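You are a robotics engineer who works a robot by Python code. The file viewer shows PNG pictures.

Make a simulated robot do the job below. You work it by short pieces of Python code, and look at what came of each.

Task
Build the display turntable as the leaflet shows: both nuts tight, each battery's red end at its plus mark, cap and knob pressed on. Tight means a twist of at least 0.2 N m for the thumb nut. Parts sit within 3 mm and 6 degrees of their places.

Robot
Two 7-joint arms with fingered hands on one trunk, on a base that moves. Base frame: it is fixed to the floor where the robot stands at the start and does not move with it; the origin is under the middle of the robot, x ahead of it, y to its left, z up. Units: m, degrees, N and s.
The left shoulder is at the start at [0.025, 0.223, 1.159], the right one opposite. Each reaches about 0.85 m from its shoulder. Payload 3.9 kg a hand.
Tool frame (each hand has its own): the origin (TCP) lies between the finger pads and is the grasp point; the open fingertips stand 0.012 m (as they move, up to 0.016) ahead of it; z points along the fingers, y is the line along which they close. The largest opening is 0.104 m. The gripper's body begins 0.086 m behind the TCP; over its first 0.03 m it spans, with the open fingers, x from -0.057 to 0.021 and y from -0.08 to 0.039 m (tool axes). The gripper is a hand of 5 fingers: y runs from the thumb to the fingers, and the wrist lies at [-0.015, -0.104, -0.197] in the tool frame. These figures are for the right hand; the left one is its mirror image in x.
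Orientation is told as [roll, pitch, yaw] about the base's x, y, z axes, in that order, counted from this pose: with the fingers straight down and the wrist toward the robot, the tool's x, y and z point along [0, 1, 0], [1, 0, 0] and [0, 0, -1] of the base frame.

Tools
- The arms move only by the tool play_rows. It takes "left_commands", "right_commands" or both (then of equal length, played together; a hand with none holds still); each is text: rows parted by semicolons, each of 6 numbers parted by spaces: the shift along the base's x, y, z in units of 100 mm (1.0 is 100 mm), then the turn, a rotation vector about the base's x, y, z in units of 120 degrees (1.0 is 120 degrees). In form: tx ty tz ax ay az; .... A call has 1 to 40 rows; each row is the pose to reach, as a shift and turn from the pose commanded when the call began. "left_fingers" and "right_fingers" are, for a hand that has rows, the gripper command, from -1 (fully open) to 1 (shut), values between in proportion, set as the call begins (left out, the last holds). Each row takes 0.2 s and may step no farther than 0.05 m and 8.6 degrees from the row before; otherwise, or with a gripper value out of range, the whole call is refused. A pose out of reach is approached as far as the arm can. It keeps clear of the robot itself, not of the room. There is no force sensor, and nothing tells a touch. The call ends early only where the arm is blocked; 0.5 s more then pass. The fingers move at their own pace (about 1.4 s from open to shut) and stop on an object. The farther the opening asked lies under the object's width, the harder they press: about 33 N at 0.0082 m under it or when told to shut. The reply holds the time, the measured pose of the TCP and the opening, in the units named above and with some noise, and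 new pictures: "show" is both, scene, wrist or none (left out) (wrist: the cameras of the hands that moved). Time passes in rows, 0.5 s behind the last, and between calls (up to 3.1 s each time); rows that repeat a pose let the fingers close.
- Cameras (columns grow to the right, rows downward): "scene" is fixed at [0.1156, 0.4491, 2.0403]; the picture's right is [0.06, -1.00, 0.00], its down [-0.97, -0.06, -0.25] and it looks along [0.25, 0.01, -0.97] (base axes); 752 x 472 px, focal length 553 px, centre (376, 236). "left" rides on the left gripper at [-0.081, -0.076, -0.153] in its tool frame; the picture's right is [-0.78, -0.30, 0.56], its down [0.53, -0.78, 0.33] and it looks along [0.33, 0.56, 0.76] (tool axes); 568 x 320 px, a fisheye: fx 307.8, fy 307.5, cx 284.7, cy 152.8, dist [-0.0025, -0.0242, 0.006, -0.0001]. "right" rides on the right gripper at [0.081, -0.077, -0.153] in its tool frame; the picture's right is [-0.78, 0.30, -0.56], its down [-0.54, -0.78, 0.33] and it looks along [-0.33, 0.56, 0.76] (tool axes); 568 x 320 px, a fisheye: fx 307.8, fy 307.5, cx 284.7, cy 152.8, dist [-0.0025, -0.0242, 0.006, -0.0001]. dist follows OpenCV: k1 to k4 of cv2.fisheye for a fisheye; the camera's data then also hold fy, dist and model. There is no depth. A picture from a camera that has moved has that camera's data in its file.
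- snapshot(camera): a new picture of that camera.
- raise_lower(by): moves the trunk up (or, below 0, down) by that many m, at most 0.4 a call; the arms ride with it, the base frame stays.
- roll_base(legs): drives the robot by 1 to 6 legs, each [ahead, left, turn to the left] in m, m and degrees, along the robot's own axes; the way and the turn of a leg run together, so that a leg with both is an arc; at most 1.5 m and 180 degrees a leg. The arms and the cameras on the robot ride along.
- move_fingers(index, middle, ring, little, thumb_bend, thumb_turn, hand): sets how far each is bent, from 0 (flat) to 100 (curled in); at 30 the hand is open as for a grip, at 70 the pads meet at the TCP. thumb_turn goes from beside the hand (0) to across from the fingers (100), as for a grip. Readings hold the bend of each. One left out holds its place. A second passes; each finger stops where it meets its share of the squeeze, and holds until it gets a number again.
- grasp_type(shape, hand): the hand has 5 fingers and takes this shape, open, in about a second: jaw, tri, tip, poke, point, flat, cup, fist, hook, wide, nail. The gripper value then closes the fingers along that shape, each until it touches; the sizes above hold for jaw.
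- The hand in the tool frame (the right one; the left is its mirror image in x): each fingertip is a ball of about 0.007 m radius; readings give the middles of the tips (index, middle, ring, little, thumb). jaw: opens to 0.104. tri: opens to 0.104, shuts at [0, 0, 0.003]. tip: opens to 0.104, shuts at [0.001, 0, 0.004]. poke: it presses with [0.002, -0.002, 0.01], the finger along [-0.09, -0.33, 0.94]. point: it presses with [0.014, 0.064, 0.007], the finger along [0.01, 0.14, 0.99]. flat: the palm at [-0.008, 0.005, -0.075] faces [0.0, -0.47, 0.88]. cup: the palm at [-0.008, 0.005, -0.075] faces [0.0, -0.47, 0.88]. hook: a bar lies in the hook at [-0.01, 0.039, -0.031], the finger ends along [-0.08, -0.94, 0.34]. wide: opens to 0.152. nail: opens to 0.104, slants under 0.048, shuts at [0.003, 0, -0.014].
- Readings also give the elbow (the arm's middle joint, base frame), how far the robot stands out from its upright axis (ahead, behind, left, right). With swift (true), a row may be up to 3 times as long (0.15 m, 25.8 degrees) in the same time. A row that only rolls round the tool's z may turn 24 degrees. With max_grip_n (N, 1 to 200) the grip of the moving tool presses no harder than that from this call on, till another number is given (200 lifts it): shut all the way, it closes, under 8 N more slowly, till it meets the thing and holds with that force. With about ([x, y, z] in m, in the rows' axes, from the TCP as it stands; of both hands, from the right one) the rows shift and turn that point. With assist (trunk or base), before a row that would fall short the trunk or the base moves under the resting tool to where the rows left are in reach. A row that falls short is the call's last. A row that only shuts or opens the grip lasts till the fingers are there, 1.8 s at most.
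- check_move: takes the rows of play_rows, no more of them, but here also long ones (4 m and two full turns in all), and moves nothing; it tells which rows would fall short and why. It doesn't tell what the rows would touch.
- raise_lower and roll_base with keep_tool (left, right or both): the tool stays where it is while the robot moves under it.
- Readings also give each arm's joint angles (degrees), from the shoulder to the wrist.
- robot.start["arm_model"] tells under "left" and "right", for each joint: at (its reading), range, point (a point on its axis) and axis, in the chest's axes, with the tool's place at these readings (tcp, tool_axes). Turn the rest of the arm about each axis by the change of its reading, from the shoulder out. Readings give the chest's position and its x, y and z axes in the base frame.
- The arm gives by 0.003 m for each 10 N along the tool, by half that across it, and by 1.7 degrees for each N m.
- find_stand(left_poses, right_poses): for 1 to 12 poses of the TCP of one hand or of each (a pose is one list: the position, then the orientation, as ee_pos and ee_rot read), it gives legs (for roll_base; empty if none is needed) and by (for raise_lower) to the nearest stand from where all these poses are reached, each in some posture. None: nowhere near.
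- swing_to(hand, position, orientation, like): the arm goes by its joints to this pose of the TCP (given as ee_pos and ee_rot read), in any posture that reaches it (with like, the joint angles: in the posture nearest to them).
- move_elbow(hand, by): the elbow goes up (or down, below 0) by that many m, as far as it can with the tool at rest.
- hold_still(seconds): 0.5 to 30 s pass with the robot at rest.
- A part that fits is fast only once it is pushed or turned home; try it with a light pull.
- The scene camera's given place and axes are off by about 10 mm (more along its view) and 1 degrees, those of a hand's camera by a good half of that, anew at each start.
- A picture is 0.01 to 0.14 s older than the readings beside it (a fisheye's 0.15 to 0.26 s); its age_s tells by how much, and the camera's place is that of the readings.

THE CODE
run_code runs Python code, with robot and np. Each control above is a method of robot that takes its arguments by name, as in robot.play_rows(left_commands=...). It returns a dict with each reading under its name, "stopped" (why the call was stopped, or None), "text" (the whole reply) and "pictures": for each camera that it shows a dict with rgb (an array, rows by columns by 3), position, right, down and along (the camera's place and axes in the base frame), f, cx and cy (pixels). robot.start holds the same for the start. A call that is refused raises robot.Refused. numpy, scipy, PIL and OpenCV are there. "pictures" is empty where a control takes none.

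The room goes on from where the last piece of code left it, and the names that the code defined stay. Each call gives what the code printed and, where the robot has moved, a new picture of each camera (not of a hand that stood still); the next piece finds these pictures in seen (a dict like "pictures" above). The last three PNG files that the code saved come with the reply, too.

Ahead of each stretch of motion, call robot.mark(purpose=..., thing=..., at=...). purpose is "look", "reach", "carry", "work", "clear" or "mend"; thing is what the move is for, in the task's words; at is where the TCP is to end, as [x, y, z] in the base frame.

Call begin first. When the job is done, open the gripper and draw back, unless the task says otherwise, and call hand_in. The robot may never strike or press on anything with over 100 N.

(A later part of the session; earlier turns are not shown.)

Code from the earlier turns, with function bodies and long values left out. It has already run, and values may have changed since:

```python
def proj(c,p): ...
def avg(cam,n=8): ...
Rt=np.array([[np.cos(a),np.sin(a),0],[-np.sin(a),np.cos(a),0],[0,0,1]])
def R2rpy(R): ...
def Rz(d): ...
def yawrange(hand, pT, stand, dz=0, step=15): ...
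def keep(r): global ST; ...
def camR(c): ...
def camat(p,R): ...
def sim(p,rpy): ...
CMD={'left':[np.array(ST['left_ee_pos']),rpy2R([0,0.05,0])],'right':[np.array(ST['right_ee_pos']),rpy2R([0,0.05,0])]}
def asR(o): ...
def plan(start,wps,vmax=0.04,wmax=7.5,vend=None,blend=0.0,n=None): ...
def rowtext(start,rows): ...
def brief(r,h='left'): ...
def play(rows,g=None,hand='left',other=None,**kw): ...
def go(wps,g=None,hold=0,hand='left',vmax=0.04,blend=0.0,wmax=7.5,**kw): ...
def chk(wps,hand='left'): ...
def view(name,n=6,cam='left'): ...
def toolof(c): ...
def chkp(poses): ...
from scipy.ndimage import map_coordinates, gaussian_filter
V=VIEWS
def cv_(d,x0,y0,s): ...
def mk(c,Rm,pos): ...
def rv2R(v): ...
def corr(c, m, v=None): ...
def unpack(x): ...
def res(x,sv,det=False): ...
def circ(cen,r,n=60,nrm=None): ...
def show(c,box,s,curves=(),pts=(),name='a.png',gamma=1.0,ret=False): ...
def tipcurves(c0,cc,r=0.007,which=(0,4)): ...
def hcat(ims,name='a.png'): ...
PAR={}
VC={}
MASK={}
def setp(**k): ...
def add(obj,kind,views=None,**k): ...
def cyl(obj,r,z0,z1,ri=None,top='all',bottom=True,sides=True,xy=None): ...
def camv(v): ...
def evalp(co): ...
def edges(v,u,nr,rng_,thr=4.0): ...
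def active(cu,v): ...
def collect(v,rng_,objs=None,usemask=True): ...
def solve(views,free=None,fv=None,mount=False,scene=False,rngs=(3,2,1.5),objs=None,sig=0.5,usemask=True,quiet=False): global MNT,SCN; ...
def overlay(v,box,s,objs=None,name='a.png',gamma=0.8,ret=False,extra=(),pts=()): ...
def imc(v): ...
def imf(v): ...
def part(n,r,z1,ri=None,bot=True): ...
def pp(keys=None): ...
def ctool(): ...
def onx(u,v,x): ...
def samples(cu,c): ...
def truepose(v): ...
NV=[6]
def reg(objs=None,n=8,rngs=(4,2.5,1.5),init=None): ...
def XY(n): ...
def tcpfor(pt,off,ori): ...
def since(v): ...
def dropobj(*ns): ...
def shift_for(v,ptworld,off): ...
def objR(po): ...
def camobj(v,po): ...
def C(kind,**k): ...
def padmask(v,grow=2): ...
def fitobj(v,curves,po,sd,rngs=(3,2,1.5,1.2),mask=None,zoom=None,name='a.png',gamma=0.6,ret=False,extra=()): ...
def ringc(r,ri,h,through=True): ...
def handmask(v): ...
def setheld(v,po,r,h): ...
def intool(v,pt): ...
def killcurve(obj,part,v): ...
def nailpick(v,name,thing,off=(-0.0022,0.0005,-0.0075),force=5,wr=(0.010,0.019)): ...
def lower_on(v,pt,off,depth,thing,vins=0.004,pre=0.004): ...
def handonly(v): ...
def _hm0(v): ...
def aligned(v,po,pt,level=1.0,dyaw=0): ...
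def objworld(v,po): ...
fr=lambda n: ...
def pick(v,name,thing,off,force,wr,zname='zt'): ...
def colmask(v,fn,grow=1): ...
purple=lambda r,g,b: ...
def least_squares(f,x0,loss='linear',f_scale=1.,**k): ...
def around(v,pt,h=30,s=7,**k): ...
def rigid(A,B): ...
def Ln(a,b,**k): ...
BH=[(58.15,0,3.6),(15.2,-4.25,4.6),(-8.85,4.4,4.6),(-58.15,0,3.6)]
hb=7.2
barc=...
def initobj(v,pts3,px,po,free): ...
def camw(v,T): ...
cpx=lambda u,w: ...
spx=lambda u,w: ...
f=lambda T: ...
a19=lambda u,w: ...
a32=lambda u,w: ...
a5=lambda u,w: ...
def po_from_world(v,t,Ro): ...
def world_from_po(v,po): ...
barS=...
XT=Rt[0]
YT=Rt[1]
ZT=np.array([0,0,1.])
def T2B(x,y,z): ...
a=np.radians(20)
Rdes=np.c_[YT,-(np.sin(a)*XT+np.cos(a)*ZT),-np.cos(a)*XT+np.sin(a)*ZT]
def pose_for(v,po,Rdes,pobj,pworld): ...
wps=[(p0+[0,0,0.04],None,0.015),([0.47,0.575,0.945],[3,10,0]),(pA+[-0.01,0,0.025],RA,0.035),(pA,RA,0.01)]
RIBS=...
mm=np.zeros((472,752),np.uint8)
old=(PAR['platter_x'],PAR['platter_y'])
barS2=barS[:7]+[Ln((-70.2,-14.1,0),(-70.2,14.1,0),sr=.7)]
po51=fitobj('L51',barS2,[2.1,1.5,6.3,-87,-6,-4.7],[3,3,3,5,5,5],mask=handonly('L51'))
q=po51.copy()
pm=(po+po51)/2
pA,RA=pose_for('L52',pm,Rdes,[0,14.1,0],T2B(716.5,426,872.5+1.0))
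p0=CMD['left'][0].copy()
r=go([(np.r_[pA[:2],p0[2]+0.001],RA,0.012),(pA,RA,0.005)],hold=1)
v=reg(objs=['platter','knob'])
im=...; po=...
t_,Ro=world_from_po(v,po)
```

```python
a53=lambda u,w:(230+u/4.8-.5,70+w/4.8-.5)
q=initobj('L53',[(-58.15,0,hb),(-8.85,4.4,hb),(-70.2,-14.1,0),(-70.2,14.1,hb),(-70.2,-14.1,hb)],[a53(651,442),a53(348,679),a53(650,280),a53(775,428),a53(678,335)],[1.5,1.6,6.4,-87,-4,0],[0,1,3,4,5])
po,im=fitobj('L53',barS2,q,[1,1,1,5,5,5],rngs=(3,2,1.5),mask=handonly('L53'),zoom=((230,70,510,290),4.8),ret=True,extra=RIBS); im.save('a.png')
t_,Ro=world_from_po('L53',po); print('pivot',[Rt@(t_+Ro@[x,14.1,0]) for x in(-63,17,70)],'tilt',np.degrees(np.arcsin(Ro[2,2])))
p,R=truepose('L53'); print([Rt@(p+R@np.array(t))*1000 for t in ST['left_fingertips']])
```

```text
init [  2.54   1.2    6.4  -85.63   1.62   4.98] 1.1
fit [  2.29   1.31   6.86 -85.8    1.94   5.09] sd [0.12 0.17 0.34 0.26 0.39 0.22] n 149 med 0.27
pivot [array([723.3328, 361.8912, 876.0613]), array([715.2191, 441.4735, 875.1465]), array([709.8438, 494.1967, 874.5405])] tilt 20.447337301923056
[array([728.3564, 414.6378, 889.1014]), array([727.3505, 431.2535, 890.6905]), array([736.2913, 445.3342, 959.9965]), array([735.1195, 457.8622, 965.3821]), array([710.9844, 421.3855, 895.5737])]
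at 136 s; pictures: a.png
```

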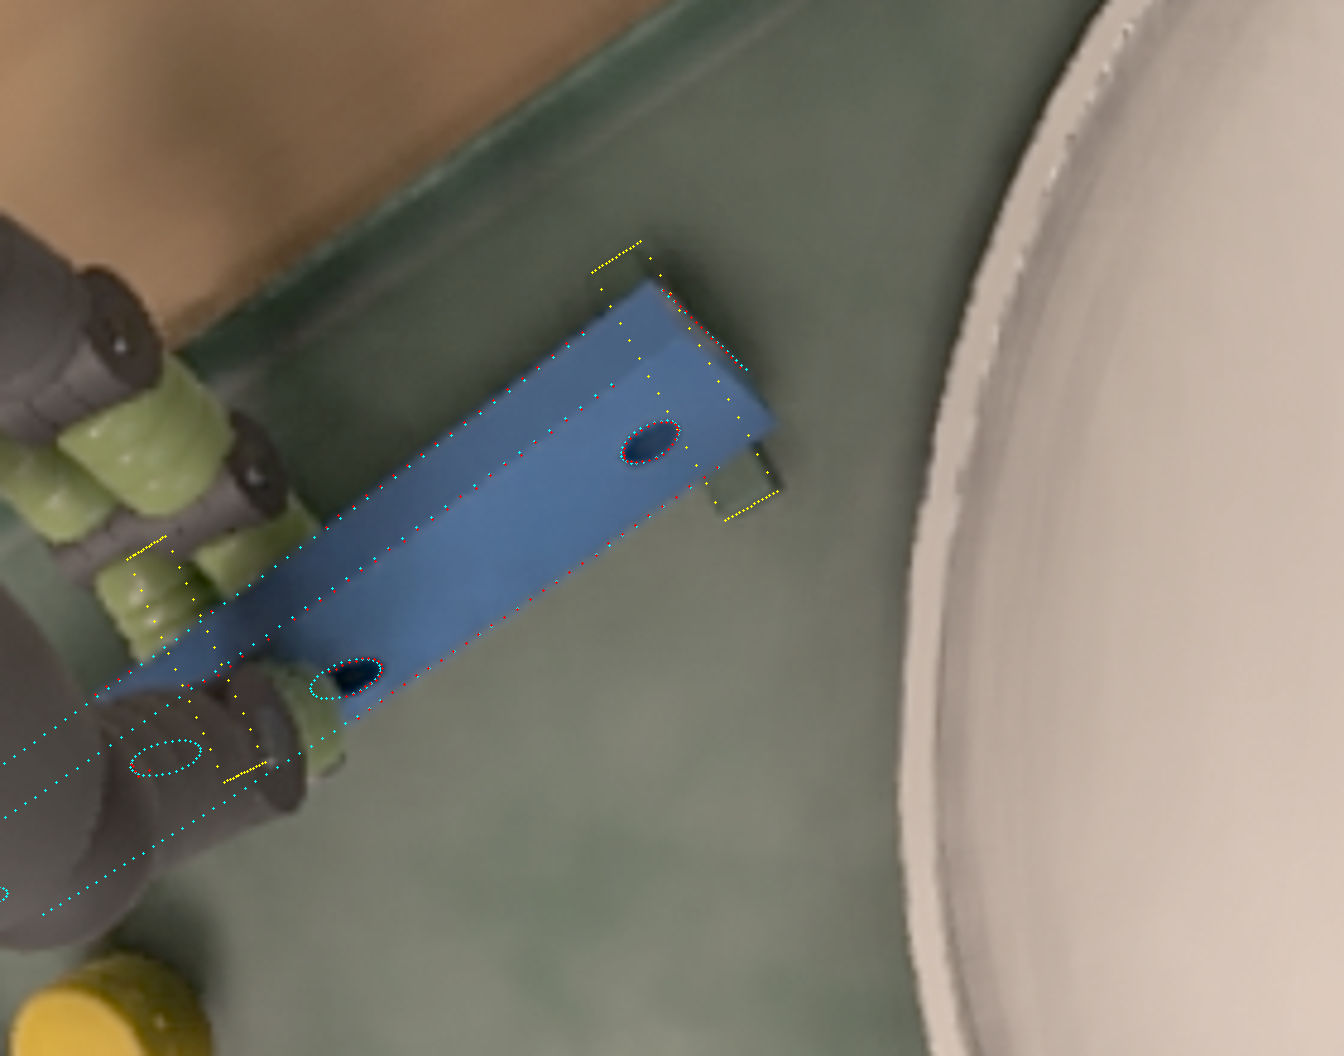

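```python
p0=CMD['left'][0].copy()
robot.mark(purpose="mend",thing="blue bridge",at=(p0+[0,0,0.045]).round(3).tolist())
r=go([(p0+[0,0,0.0045],None,0.004)])
r=play([tuple(CMD['left'])],g=0.15)
v=reg(objs=['platter','knob']); im0=show(V[v],(220,90,440,290),3,gamma=.6,ret=True)
p0=CMD['left'][0].copy()
r=go([(p0+0.006*XT+[0,0,0.005],None,0.005),(p0+0.006*XT+[0,0,0.018],None,0.008),(T2B(722,455,915),[0,0,10],0.02)],hold=1)
v=reg(objs=['platter','knob']); hcat([im0,show(camv(v),(220,90,440,290),3.5,RIBS,gamma=.6,ret=True)])
```

```text
t 137.2 left pos [0.6047, 0.5818, 0.8946] rot [2.7, 16.5, 17.5] err mm [ 1.4 -1.5 -0.1] deg [-0.1 -0.1  0.3] w 0.0021 | stopped: None
   q [57.4, 25.4, -33.2, 49.9, 31.1, -79.0, 22.4] elbow [0.2593, 0.5922, 1.0938] chest [-0.0425, 0.2381, 1.2422] bend [70.0, 70.0, 100.0, 100.0, 67.0, 100.0]
t 139.4 left pos [0.6024, 0.582, 0.8956] rot [2.8, 16.5, 17.5] err mm [-0.9 -1.3  0.9] deg [-0.  -0.   0.3] w 0.0426 | stopped: None
   q [57.2, 25.5, -33.1, 50.2, 31.0, -79.1, 22.4] elbow [0.2551, 0.5942, 1.091] chest [-0.0422, 0.2384, 1.2422] bend [53.0, 53.0, 95.0, 96.0, 54.0, 100.0]
{'L54': (81, 0.15)}
L54 VC [ 1.28  1.51 -0.09 -0.04 -0.03  0.22] true [604.1 581.9 894.8] [ 2.78 16.49 17.61] true-CMD [ 0.8 -1.3  0.1]
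t 141.6 left pos [0.5935, 0.6102, 0.9147] rot [-0.2, 0.1, 10.3] err mm [-1.7 -1.4 -0.3] deg [-0.2  0.1  0.3] w 0.0426 | stopped: None
   q [43.3, 36.8, -27.4, 73.8, 32.8, -68.3, 22.3] elbow [0.194, 0.6497, 1.0577] chest [-0.0422, 0.2375, 1.2415] bend [53.0, 53.0, 95.0, 96.0, 54.0, 100.0]
{'L55': (266, 0.39)}
L55 VC [ 0.22  0.56  0.8   0.1  -0.04  0.08] true [592.6 610.3 914.2] [-0.11 -0.04 10.2 ] true-CMD [-2.6 -1.3 -0.8]
at 142 s; pictures: scene, left, a.png
```

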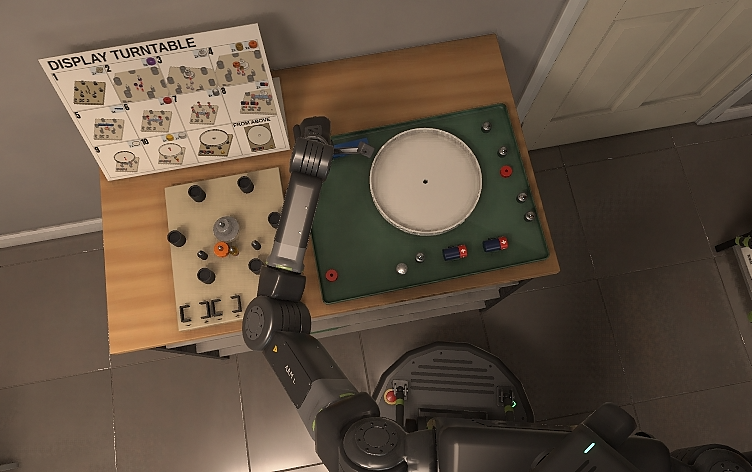

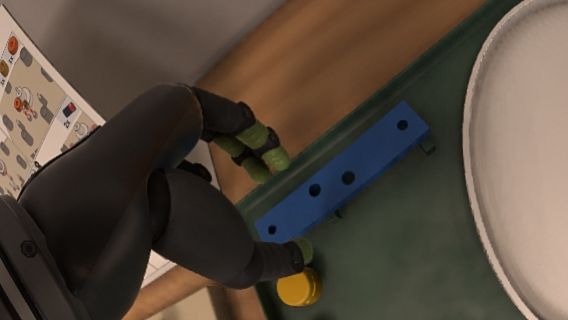

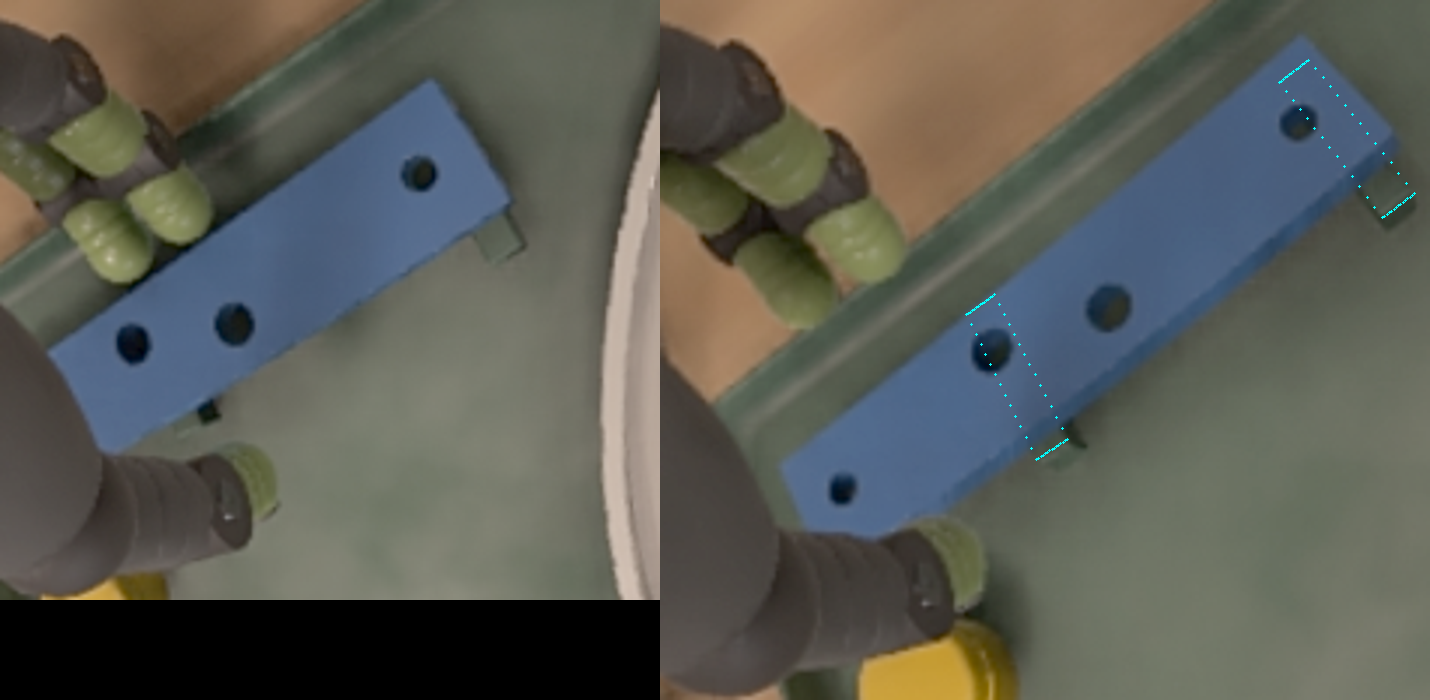

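```python
a55=lambda u,w:(220+(u-660)/3.5-.5,90+w/3.5-.5)
q=initobj('L55',[(a,b,hb) for a,b,_ in BH],[a55(843,489),a55(991,351),a55(1109,308),a55(1298,122)],[-30,5,42,0,0,0],[0,1,2,5])
po,im=fitobj('L55',barc,q,[3,3,3,3,3,3],mask=handonly('L55'),zoom=((230,80,480,320),4),ret=True); im.save('a.png')
t_,Ro=world_from_po('L55',po); print(Rt@t_,'yaw',np.degrees(np.arctan2(Ro[1,0],Ro[0,0]))-90,'tilt',np.degrees(Ro[2,:2]))
for off in (34,38):
    g_=t_+Ro@[off,0,0]; print(off,[ (Rt@(g_+Ro@q_)).round(1) for q_ in ([-9,-26,0],[9,-26,0],[0,27,0])])
```

```text
init [-26.46  11.2   40.17   0.     0.     7.15] 0.18
fit [-26.52  11.08  40.02  -0.46   0.31   7.21] sd [0.05 0.11 0.18 0.3  0.25 0.14] n 264 med 0.11
[728.671  427.1467 874.2411] yaw 17.408475302706833 tilt [ 0.1357 -0.5248]
34 [array([752.9, 453.8, 874.5]), array([751.7, 471.8, 874.6]), array([699.5, 459.3, 874.1])]
38 [array([752.7, 457.8, 874.5]), array([751.5, 475.8, 874.6]), array([699.2, 463.2, 874.1])]
at 142 s; pictures: a.png
```

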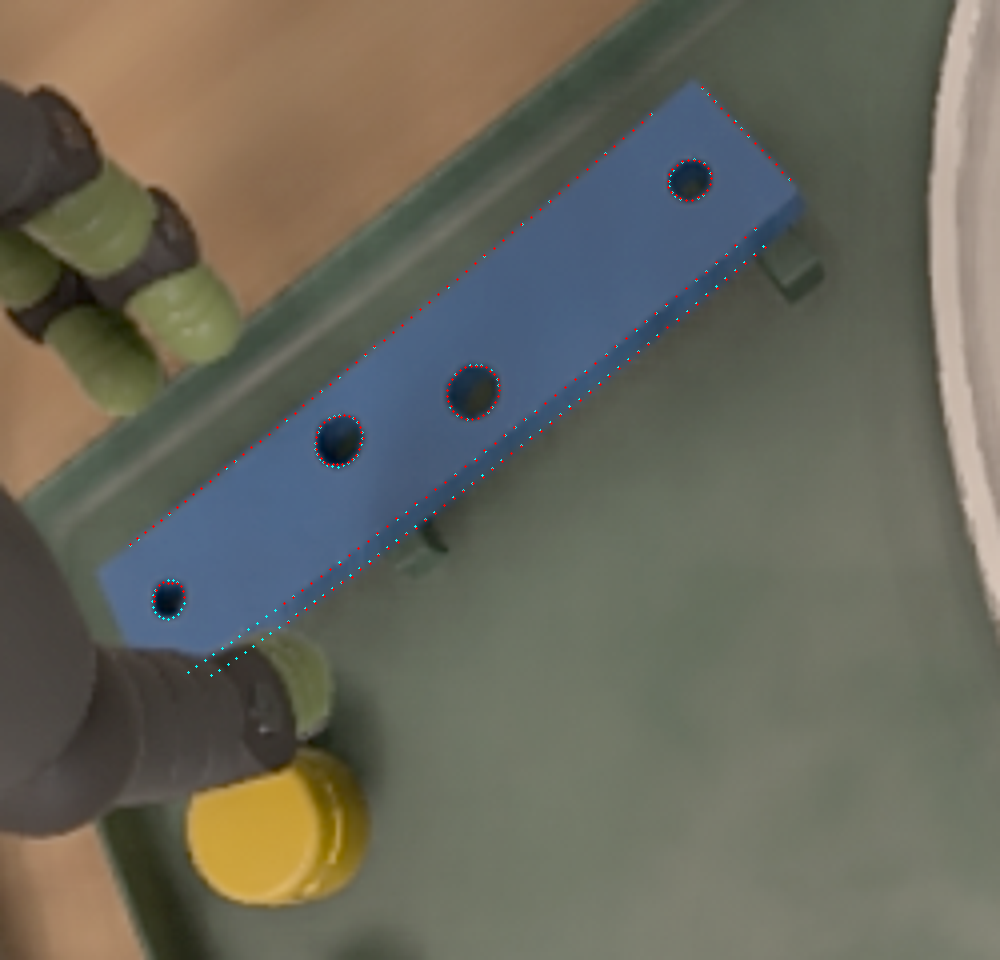

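```python
pog=np.array([-35,-1.0,7.3,0,0,0]); 
Rlev=Rz(np.degrees(np.arctan2(Ro[1,0],Ro[0,0])))
pA,RA=pose_for('L55',pog,Rlev,[0,0,0],t_/1000); print(pA,R2rpy(RA))
robot.mark(purpose="reach",thing="blue bridge",at=pA.round(3).tolist())
r=go([(pA+[0,0,0.02],RA,0.012),(pA,RA,0.007)],g=0.25,hold=1); print(r['left_fingertips'])
v=reg(objs=['platter','knob'])
po,im=fitobj(v,barc,pog,[3,3,3,3,3,3],rngs=(5,4,3,2,1.5),mask=handonly(v),zoom=((230,80,480,320),4),ret=True); im.save('a.png')
```

```text
[0.6013 0.6211 0.8823] [ 0.1052  0.043  17.2091]
t 143.0 left pos [0.6009, 0.6204, 0.8823] rot [-0.1, 0.1, 17.2] err mm [-0.4 -0.7 -0. ] deg [-0.2 -0.  -0. ] w 0.0382 | stopped: None
   q [43.3, 34.7, -29.1, 68.4, 27.6, -65.3, 29.1] elbow [0.1973, 0.6408, 1.0531] chest [-0.0426, 0.2368, 1.2391] bend [55.0, 55.0, 95.0, 96.0, 56.0, 100.0]
[[-0.0082, 0.0259, 0.0043], [0.0083, 0.027, 0.0048], [0.0253, -0.0078, -0.0547], [0.0357, -0.0082, -0.0618], [-0.0002, -0.0277, 0.0029]]
{'L56': (242, 0.18)}
L56 VC [ 0.36  0.6   1.59  0.06 -0.03  0.18] true [600.7 620.8 884.2] [-0.07  0.2  17.28] true-CMD [-0.6 -0.2  1.9]
fit [-35.03  -2.81   8.74  16.17  -1.96  -1.72] sd [0.06 0.13 0.24 0.32 0.32 0.29] n 155 med 0.16
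at 143 s; pictures: scene, left, a.png
```

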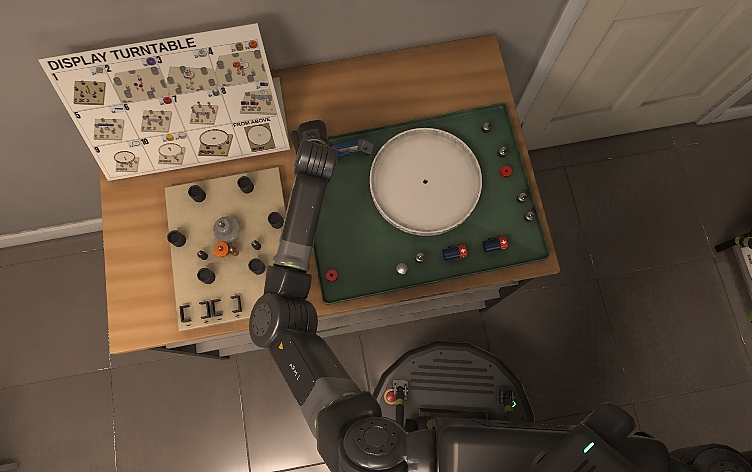

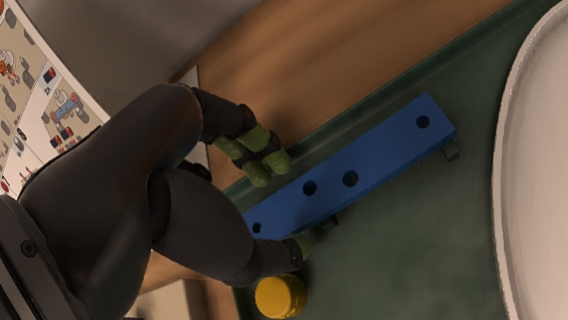

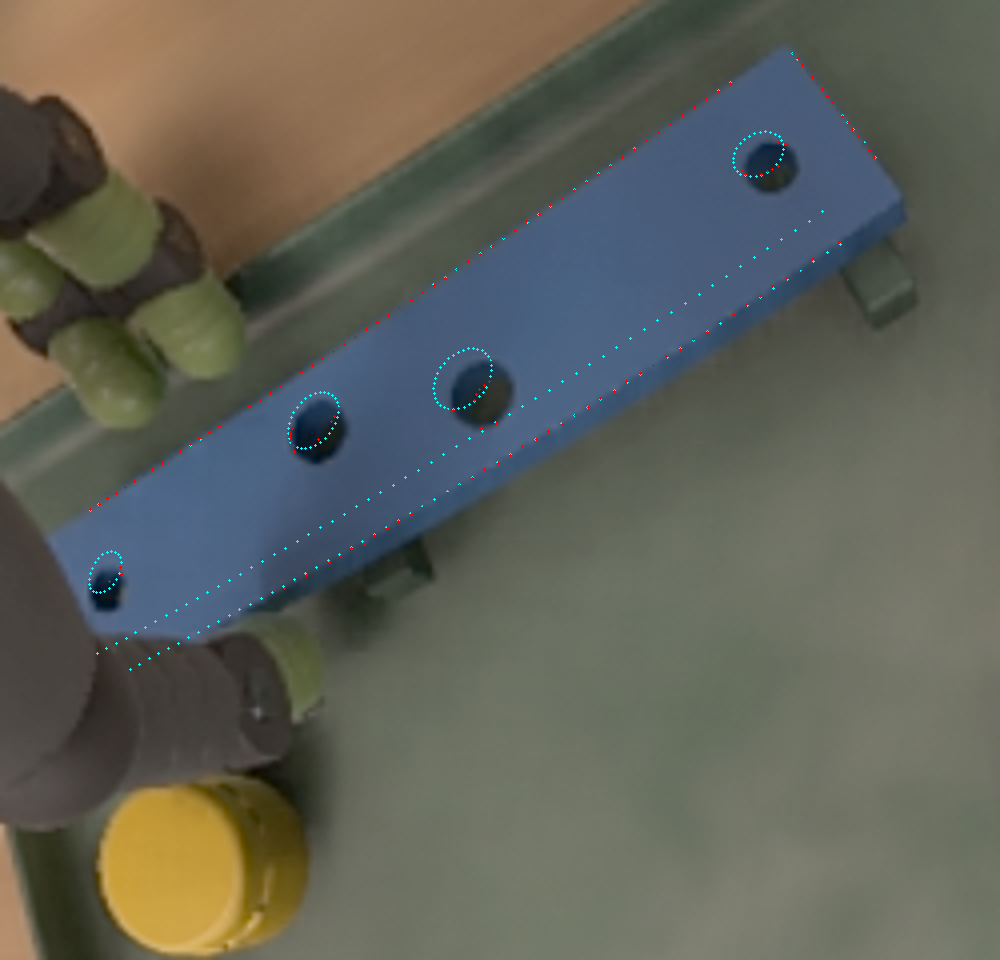

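```python
a56=lambda u,w:(230+u/4-.5,80+w/4-.5)
q=initobj('L56',[(a,b,hb) for a,b,_ in BH],[a56(106,589),a56(318,430),a56(482,393),a56(771,167)],[-35,0,9,0,0,0],[0,1,2,5])
po,im=fitobj('L56',barc,q,[3,3,3,3,3,3],mask=handonly('L56'),zoom=((230,80,480,320),4),ret=True); im.save('a.png')
print(Rt@world_from_po('L56',po)[0])
```

```text
init [-35.48  -3.07   9.77   0.     0.    -0.12] 0.24
fit [-35.42  -3.26   9.84  -0.24   0.45   0.24] sd [0.03 0.08 0.12 0.26 0.18 0.1 ] n 276 med 0.13
[728.5676 427.1237 874.4086]
at 143 s; pictures: a.png
```

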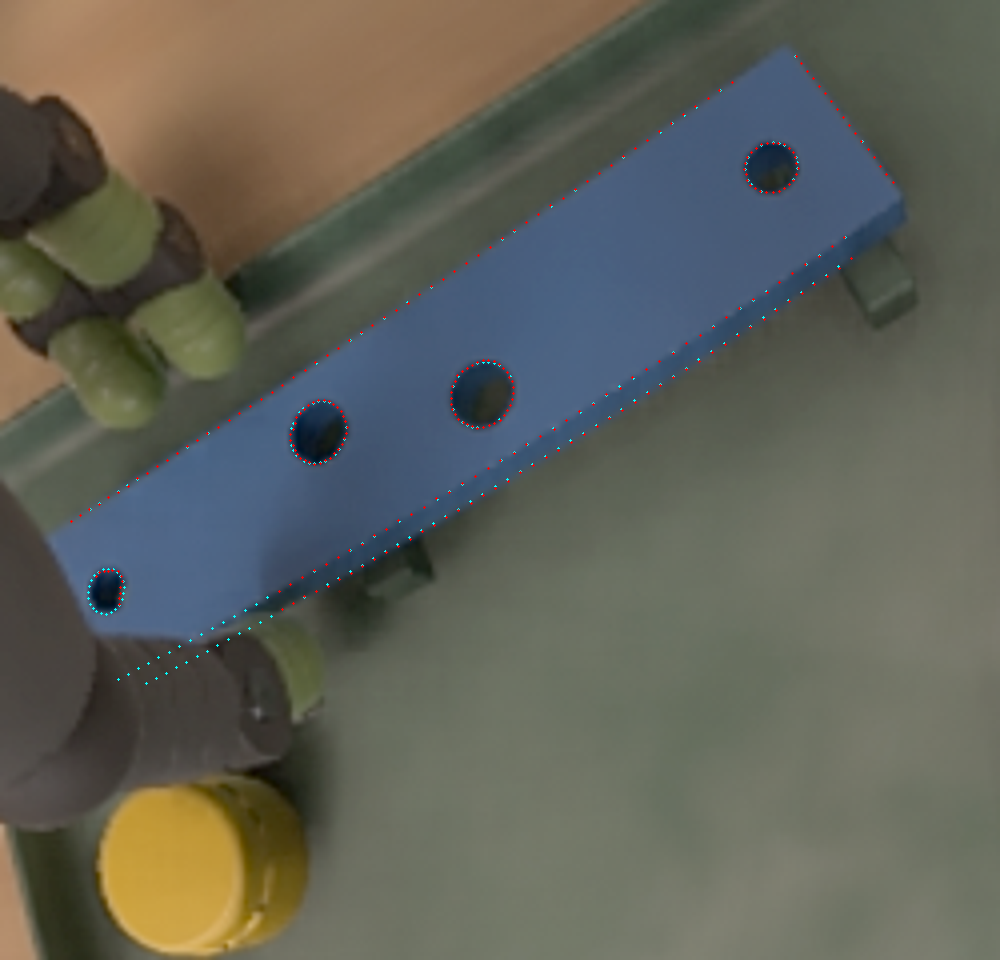

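```python
p0=CMD['left'][0].copy(); R=CMD['left'][1]
r=go([(p0+R@np.array([0,-0.0018,0.0026]),None,0.004)])
r=play([tuple(CMD['left'])]*5,g=1,max_grip_n=14); print(r['left_fingertips'])
v=reg(objs=['platter','knob'])
def holes_px(v,po,rad=9):
    """dark hole centres near their predicted places"""
    c=camobj(v,po); im=gaussian_filter(V[v]['rgb'].astype(float),(.7,.7,0)); out=[];P=[]
    blue=(im[...,2]>im[...,0]*1.5)&(im[...,2]>0.62*np.percentile(im[...,2][im[...,2]>im[...,0]*1.6],70))
    from scipy.ndimage import binary_fill_holes,label,center_of_mass
    hl=binary_fill_holes(blue)&~blue; L,n=label(hl); cs=[(center_of_mass(L==i)[::-1]) for i in range(1,n+1) if 30<(L==i).sum()<420]
    for a,b,_ in BH:
        u=proj(c,np.array([a,b,hb])/1000); d=[np.hypot(*(np.array(x)-u)) for x in cs]
        if d and min(d)<rad: out.append(cs[int(np.argmin(d))]); P.append((a,b,hb))
    return P,out
def fitbar(v,po,**k):
    P,u=holes_px(v,po,14); print(len(P),'holes')
    if len(P)>=3: po=initobj(v,P,u,po,[0,1,2,4,5] if len(P)>3 else [0,1,4,5])
    return fitobj(v,barc,po,[3,3,3,5,5,5],rngs=(2.5,2,1.5),mask=handonly(v),zoom=((230,70,480,290),2.8),ret=True,**k)
q=po.copy(); q[1]+=1.8; q[2]-=2.6
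po1,im1=fitbar(v,q)
assert 0.019<r['left_gripper_width']<0.027 and po1[2]<8.8
p0=CMD['left'][0].copy()
robot.mark(purpose="carry",thing="blue bridge",at=[0.351,0.834,0.93])
r=go([(p0+[0,0,0.028],None,0.008)]); print(r['left_fingertips'])
v=reg(objs=['platter','knob']); po,im=fitbar(v,po1); hcat([im1,im])
```

```text
t 143.7 left pos [0.599, 0.6205, 0.8804] rot [0.0, 0.1, 17.2] err mm [-0.6 -0.1  0.7] deg [-0.1  0.  -0. ] w 0.0382 | stopped: None
   q [42.9, 34.7, -29.1, 68.6, 27.4, -65.2, 29.3] elbow [0.1981, 0.6402, 1.0504] chest [-0.0426, 0.2368, 1.2391] bend [55.0, 55.0, 95.0, 96.0, 56.0, 100.0]
t 145.5 left pos [0.5991, 0.6206, 0.8806] rot [-0.1, 0.1, 17.2] err mm [-0.5  0.   0.9] deg [-0.2 -0.  -0. ] w 0.0203 | stopped: None
   q [43.0, 34.7, -29.1, 68.6, 27.4, -65.2, 29.3] elbow [0.1981, 0.6402, 1.0504] chest [-0.0426, 0.2368, 1.2391] bend [62.0, 62.0, 100.0, 100.0, 61.0, 100.0]
[[-0.0087, 0.0176, 0.0038], [0.0076, 0.0176, 0.0033], [0.0244, -0.0071, -0.0631], [0.0362, -0.0071, -0.0688], [-0.0004, -0.0203, 0.0033]]
{'L57': (261, 0.19)}
L57 VC [ 0.07  0.91 -0.73  0.11 -0.04  0.15] true [598.8 620.  879.8] [-0.05  0.14 17.25] true-CMD [-0.8 -0.6  0.1]
3 holes
init [-34.59  -0.96   7.24  -0.24  -0.09  -2.1 ] 0.85
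fit [-34.96  -1.75   5.11   0.12   0.24  -2.25] sd [0.03 0.07 0.11 0.27 0.17 0.09] n 259 med 0.14
t 146.9 left pos [0.5997, 0.6197, 0.9103] rot [0.0, 0.1, 17.2] err mm [ 0.1 -0.9  2.6] deg [-0.1  0.  -0. ] w 0.0203 | stopped: None
   q [44.5, 35.7, -28.4, 71.5, 28.3, -69.2, 29.2] elbow [0.1984, 0.6436, 1.0598] chest [-0.0425, 0.2368, 1.2391] bend [62.0, 62.0, 100.0, 100.0, 61.0, 100.0]
[[-0.0087, 0.0176, 0.0038], [0.0076, 0.0176, 0.0033], [0.0254, -0.0048, -0.0651], [0.0381, -0.0057, -0.0698], [-0.0004, -0.0203, 0.0033]]
{'L58': (244, 0.49)}
L58 VC [-0.43 -0.23 -0.82 -0.09 -0.13 -0.02] true [598.  619.9 906.7] [-0.2   0.11 17.1 ] true-CMD [-1.6 -0.7 -1. ]
3 holes
init [-35.16  -2.61   5.11   0.12   2.22  -1.82] 0.73
fit [-34.97  -1.61   6.44  -0.19   2.25  -2.05] sd [0.03 0.08 0.12 0.36 0.19 0.1 ] n 224 med 0.14
at 147 s; pictures: scene, left, a.png
```

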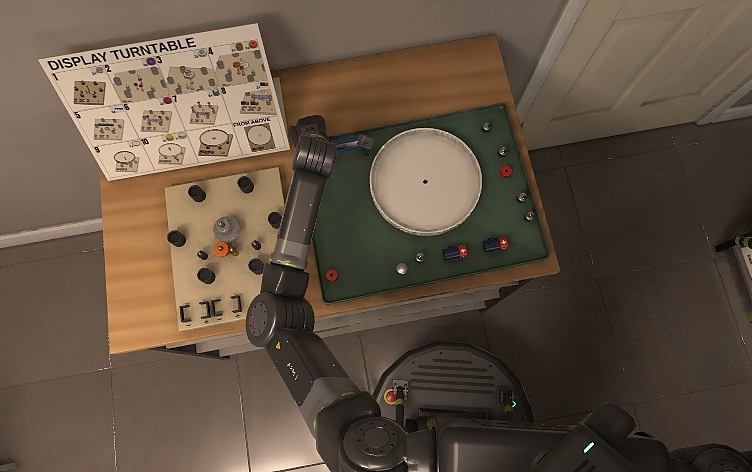

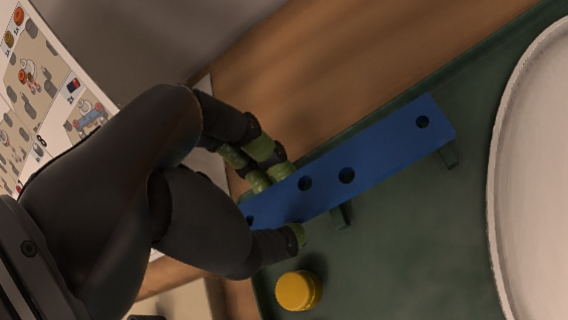

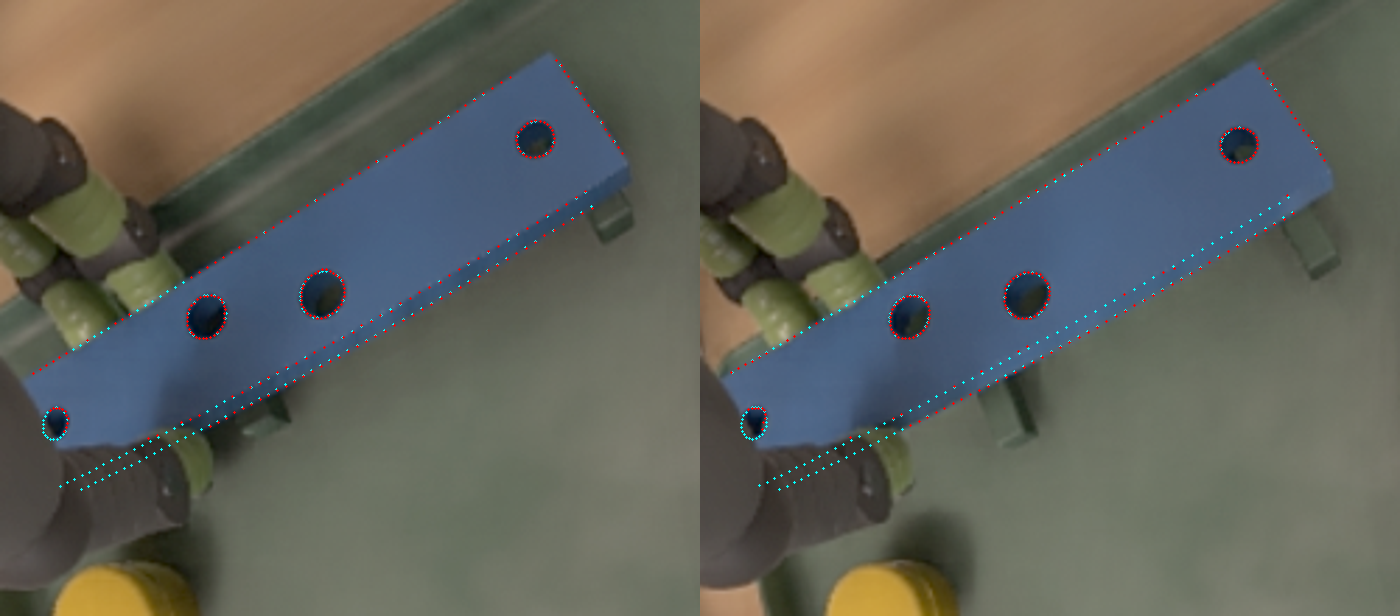

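```python
pc=(XY('postL')+XY('postR'))/2; e=XY('postL')-XY('postR'); Rbar=Rz(np.degrees(np.arctan2(e[1],e[0])))
pA,RA=pose_for('L58',po,Rbar,[0,0,0],[*pc,(PAR['stud_z']+5)/1000]); print(pA,R2rpy(RA))
p0=CMD['left'][0].copy()
wps=[(p0+[-0.03,0.01,0.055],RA,0.03),(np.r_[pA[:2]+[0.02,-0.03],0.975],RA),(np.r_[pA[:2],0.968],RA,0.03),(pA+[0,0,0.01],RA,0.018),(pA,RA,0.006)]
chk(wps)
robot.mark(purpose="carry",thing="blue bridge",at=pA.round(3).tolist())
r=go(wps,hold=1); print(r['left_fingertips'])
def regbar(po):
    v='L%d'%NV[0]; NV[0]+=1; view(v,10)
    po,im=fitbar(v,po)
    c=camobj(v,po); V[v]['held']=proj(c,np.array([[x,y,z] for x in(-72,72) for y in(-16,16) for z in(-1.5,8.5)])/1000); MASK.pop(v,None); MASK[v]=handmask(v)|handonly(v)
    solve([v],free=[],rngs=(4,2.5,1.5)); t_,Ro=world_from_po(v,po)
    print(v,'VC',VC[v].round(2),'true-CMD',((truepose(v)[0]-CMD['left'][0])*1000).round(1))
    for n,(a,b,_) in zip(('postL','pinL','pinR','postR'),BH):
        h=t_+Ro@[a,b,0]; print('  ',n,'hole-pin',(h[:2]-XY(n)*1000).round(2),'z',h[2].round(1))
    print('   roll',np.degrees(Ro[2,1]).round(2))
    return v,po,im
v,po,im=regbar(po); hcat([im,overlay(v,(230,20,530,320),2.4,ret=True)])
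```

```text
[0.3528 0.8353 0.9298] [-1.9525  0.122  16.2593]
15 ['every row is in reach', 'left fingertips at the last pose, as now bent (base frame): [[0.372, 0.83, 0.927], [0.368, 0.847, 0.926], [0.34, 0.859, 0.994], [0.336, 0.871, 0.999], [0.334, 0.829, 0.927]]']
t 150.9 left pos [0.3523, 0.8347, 0.9287] rot [-2.2, -0.1, 16.5] err mm [-0.5 -0.6 -1.1] deg [-0.2 -0.3  0.2] w 0.0202 | stopped: None
   q [-22.7, 61.1, 31.3, 94.8, 61.6, -59.9, 7.3] elbow [-0.0481, 0.7499, 1.1015] chest [-0.0441, 0.2389, 1.2413] bend [62.0, 62.0, 100.0, 100.0, 61.0, 100.0]
[[-0.0087, 0.0176, 0.0038], [0.0091, 0.0176, 0.0039], [0.0249, -0.0039, -0.0657], [0.0381, -0.0057, -0.0698], [-0.0004, -0.0203, 0.0033]]
3 holes
init [-34.8   -1.64   6.44  -0.19   2.29  -1.56] 0.26
fit [-34.64  -1.4    6.85   1.46   2.59  -1.49] sd [0.03 0.08 0.12 0.29 0.18 0.1 ] n 255 med 0.21
{'L59': (642, 0.13)}
L59 VC [-0.52  0.22  0.89  0.09 -0.13  0.03] true-CMD [-2.2 -0.6 -2. ]
   postL hole-pin [-1.01  0.27] z 922.7
   pinL hole-pin [-0.45  0.57] z 922.3
   pinR hole-pin [-0.14  0.61] z 922.3
   postR hole-pin [0.56 0.78] z 921.8
   roll 1.48
at 151 s; pictures: scene, left, a.png
```

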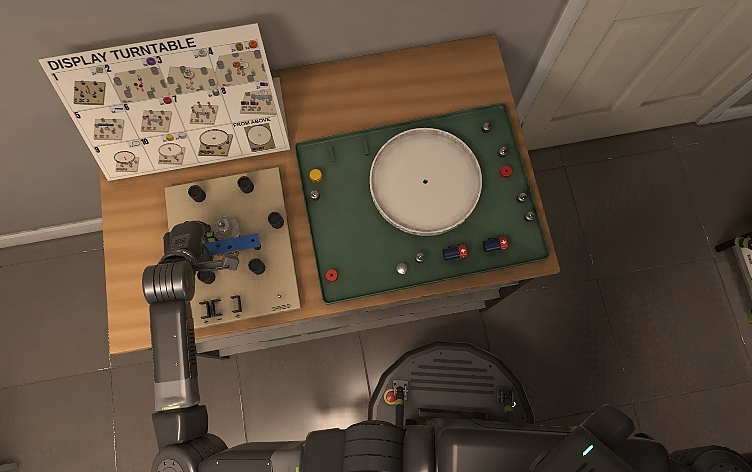

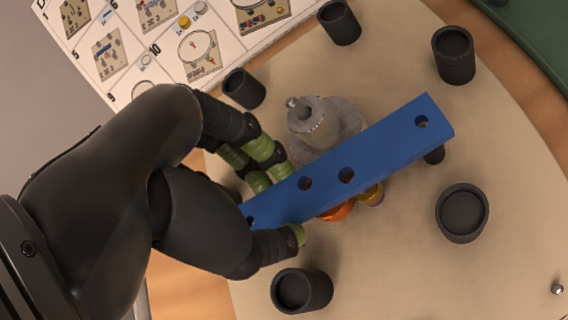

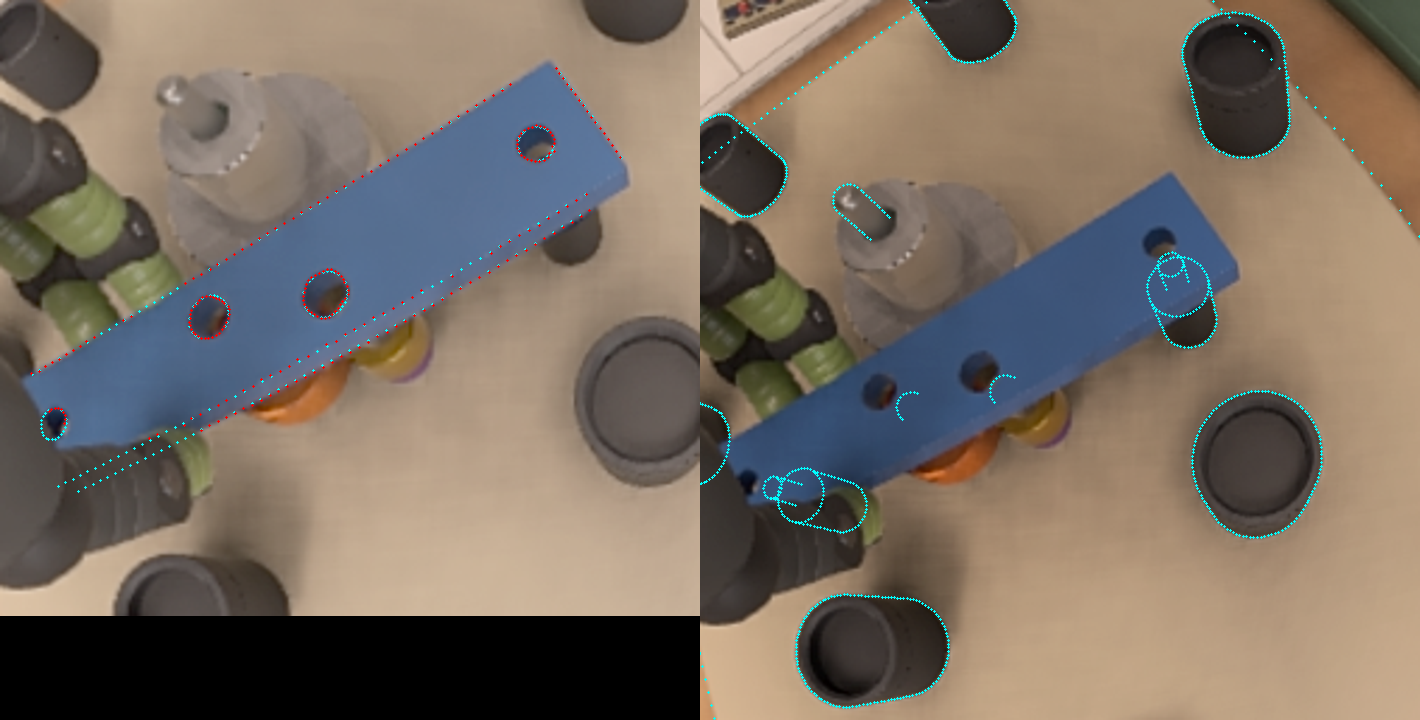

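```python
pm=po.copy(); pm[3]=0.6
pA,RA=pose_for('L59',pm,Rbar,[0,0,0],[*pc,(PAR['stud_z']+1.3)/1000]); print((pA-CMD['left'][0])*1000,R2rpy(RA))
r=go([(pA,RA,0.002)],hold=1)
v,po,im=regbar(po); hcat([im,overlay(v,(230,20,530,320),2.4,ret=True)])
```

```text
[ 0.6501 -0.3781 -2.4995] [-2.4129 -0.4896 15.4269]
t 151.8 left pos [0.3537, 0.8333, 0.9274] rot [-2.3, -0.7, 15.6] err mm [ 0.3 -1.6  0.1] deg [ 0.2 -0.2  0.2] w 0.0202 | stopped: None
   q [-22.6, 60.8, 31.3, 94.4, 62.3, -59.2, 5.8] elbow [-0.0466, 0.7544, 1.0957] chest [-0.0441, 0.2389, 1.2413] bend [62.0, 62.0, 100.0, 100.0, 61.0, 100.0]
3 holes
init [-34.62  -1.62   6.85   1.46   2.57  -1.56] 0.15
fit [-34.63  -1.39   6.85   0.99   2.56  -1.51] sd [0.03 0.08 0.12 0.3  0.18 0.1 ] n 248 med 0.17
{'L60': (639, 0.14)}
L60 VC [-0.31  0.49  0.31 -0.07  0.01  0.09] true-CMD [-0.5 -0.3 -0.5]
   postL hole-pin [1.69 0.29] z 921.5
   pinL hole-pin [1.71 0.38] z 921.3
   pinR hole-pin [1.67 0.45] z 921.3
   postR hole-pin [1.75 0.39] z 921.1
   roll 0.49
at 152 s; pictures: scene, a.png
```

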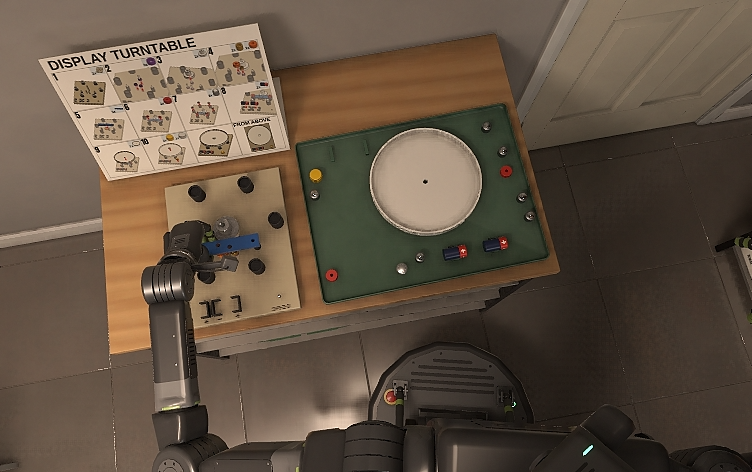

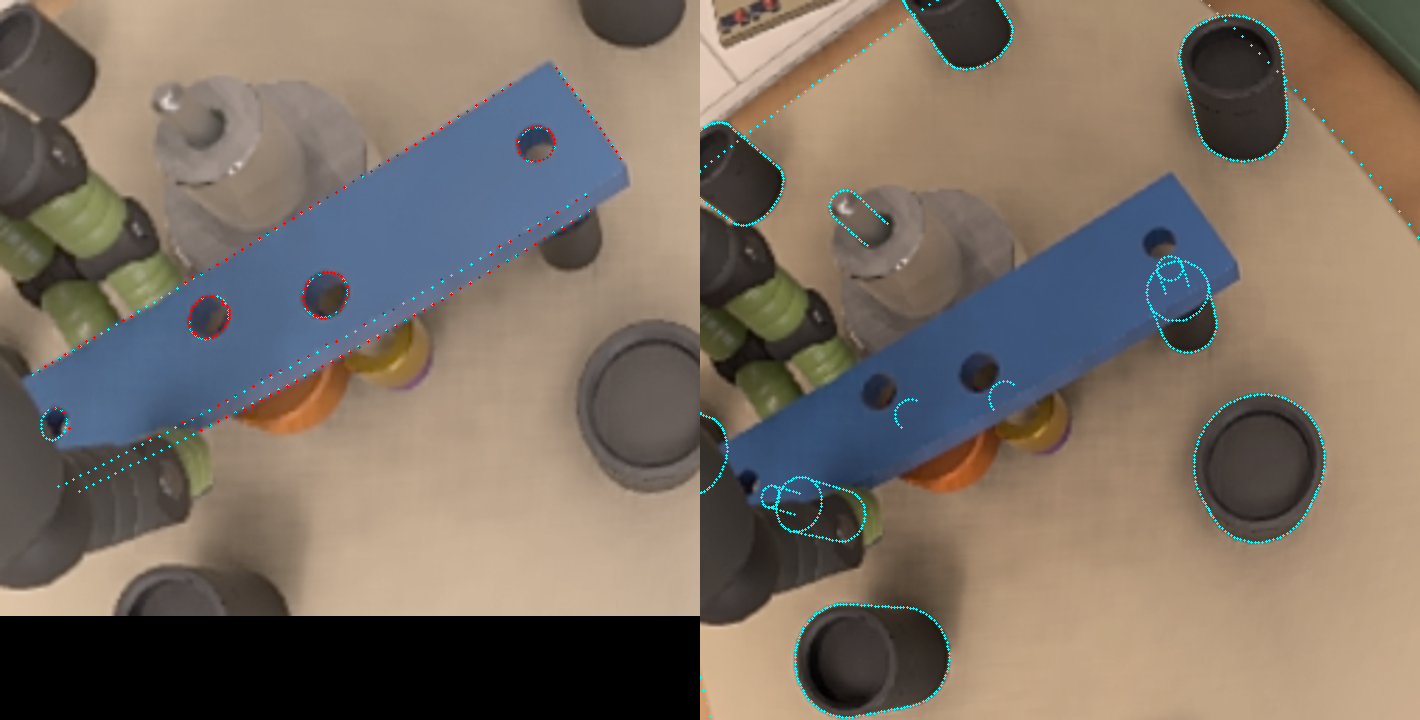

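```python
p0=CMD['left'][0].copy()
r=go([(p0+[-0.0016,-0.0004,-0.0013],None,0.002)],hold=1)
v,po,im=regbar(po); hcat([im,overlay(v,(230,20,530,320),2.4,ret=True)])
```

```text
t 152.7 left pos [0.3517, 0.834, 0.9263] rot [-2.3, -0.7, 15.6] err mm [-0.1 -0.5  0.3] deg [ 0.2 -0.2  0.2] w 0.0202 | stopped: None
   q [-22.9, 60.6, 31.5, 94.5, 62.2, -59.1, 5.7] elbow [-0.0486, 0.7516, 1.0981] chest [-0.0441, 0.2389, 1.2413] bend [62.0, 62.0, 100.0, 100.0, 61.0, 100.0]
3 holes
init [-34.58  -1.67   6.85   0.99   2.3   -1.85] 0.09
fit [-34.57  -1.56   6.78   1.03   2.58  -1.77] sd [0.03 0.08 0.12 0.28 0.18 0.1 ] n 252 med 0.16
{'L61': (632, 0.14)}
L61 VC [ 0.93  0.67 -1.46  0.01 -0.02  0.05] true-CMD [ 0.1 -0.8 -0.3]
   postL hole-pin [ 0.76 -0.59] z 920.6
   pinL hole-pin [ 0.57 -0.58] z 920.4
   pinR hole-pin [ 0.4  -0.49] z 920.3
   postR hole-pin [ 0.23 -0.63] z 920.0
   roll 0.5
at 153 s; pictures: scene, a.png
```

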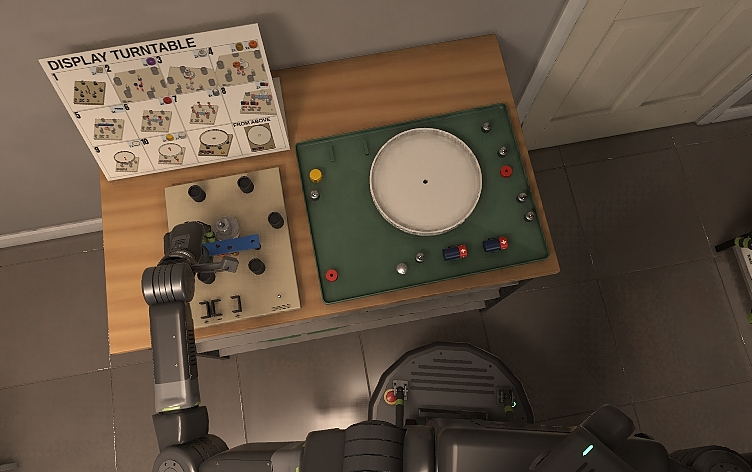

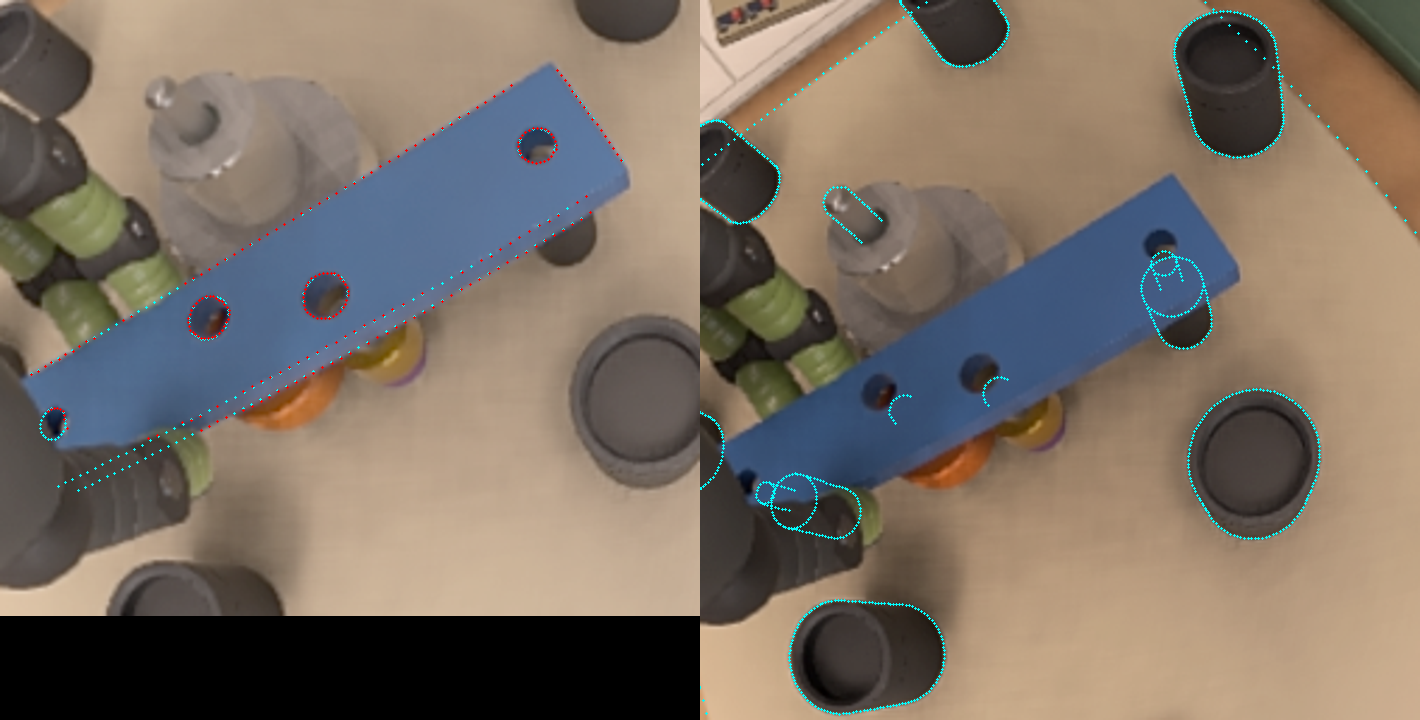

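```python
p0=CMD['left'][0].copy()
r=go([(p0+[-0.0004,0.0005,-0.0008],None,0.001),(p0+[-0.0004,0.0005,-0.0042],None,0.0015)],hold=1)
v,po,im=regbar(po); hcat([im,overlay(v,(230,20,530,320),2.4,ret=True)])
```

```text
t 154.0 left pos [0.3516, 0.8349, 0.9224] rot [-2.3, -0.8, 15.5] err mm [ 0.2 -0.1  0.6] deg [ 0.2 -0.3  0.1] w 0.0186 | stopped: None
   q [-23.1, 60.2, 31.4, 94.3, 62.1, -58.7, 5.4] elbow [-0.0511, 0.7521, 1.0935] chest [-0.044, 0.2389, 1.2413] bend [62.0, 62.0, 100.0, 100.0, 62.0, 100.0]
3 holes
init [-35.2   -1.9    6.78   1.03   4.1   -0.18] 0.3
fit [-35.03  -1.23   7.75   0.33   3.2   -0.67] sd [0.03 0.07 0.11 0.3  0.17 0.1 ] n 252 med 0.16
{'L62': (637, 0.13)}
L62 VC [ 0.29  1.25 -0.99  0.01 -0.09  0.03] true-CMD [-0.6 -0.6  0.4]
   postL hole-pin [-0.98 -0.51] z 916.8
   pinL hole-pin [-0.39 -0.2 ] z 916.1
   pinR hole-pin [-0.06 -0.15] z 915.7
   postR hole-pin [0.68 0.03] z 914.9
   roll -0.25
at 154 s; pictures: scene, left, a.png
```

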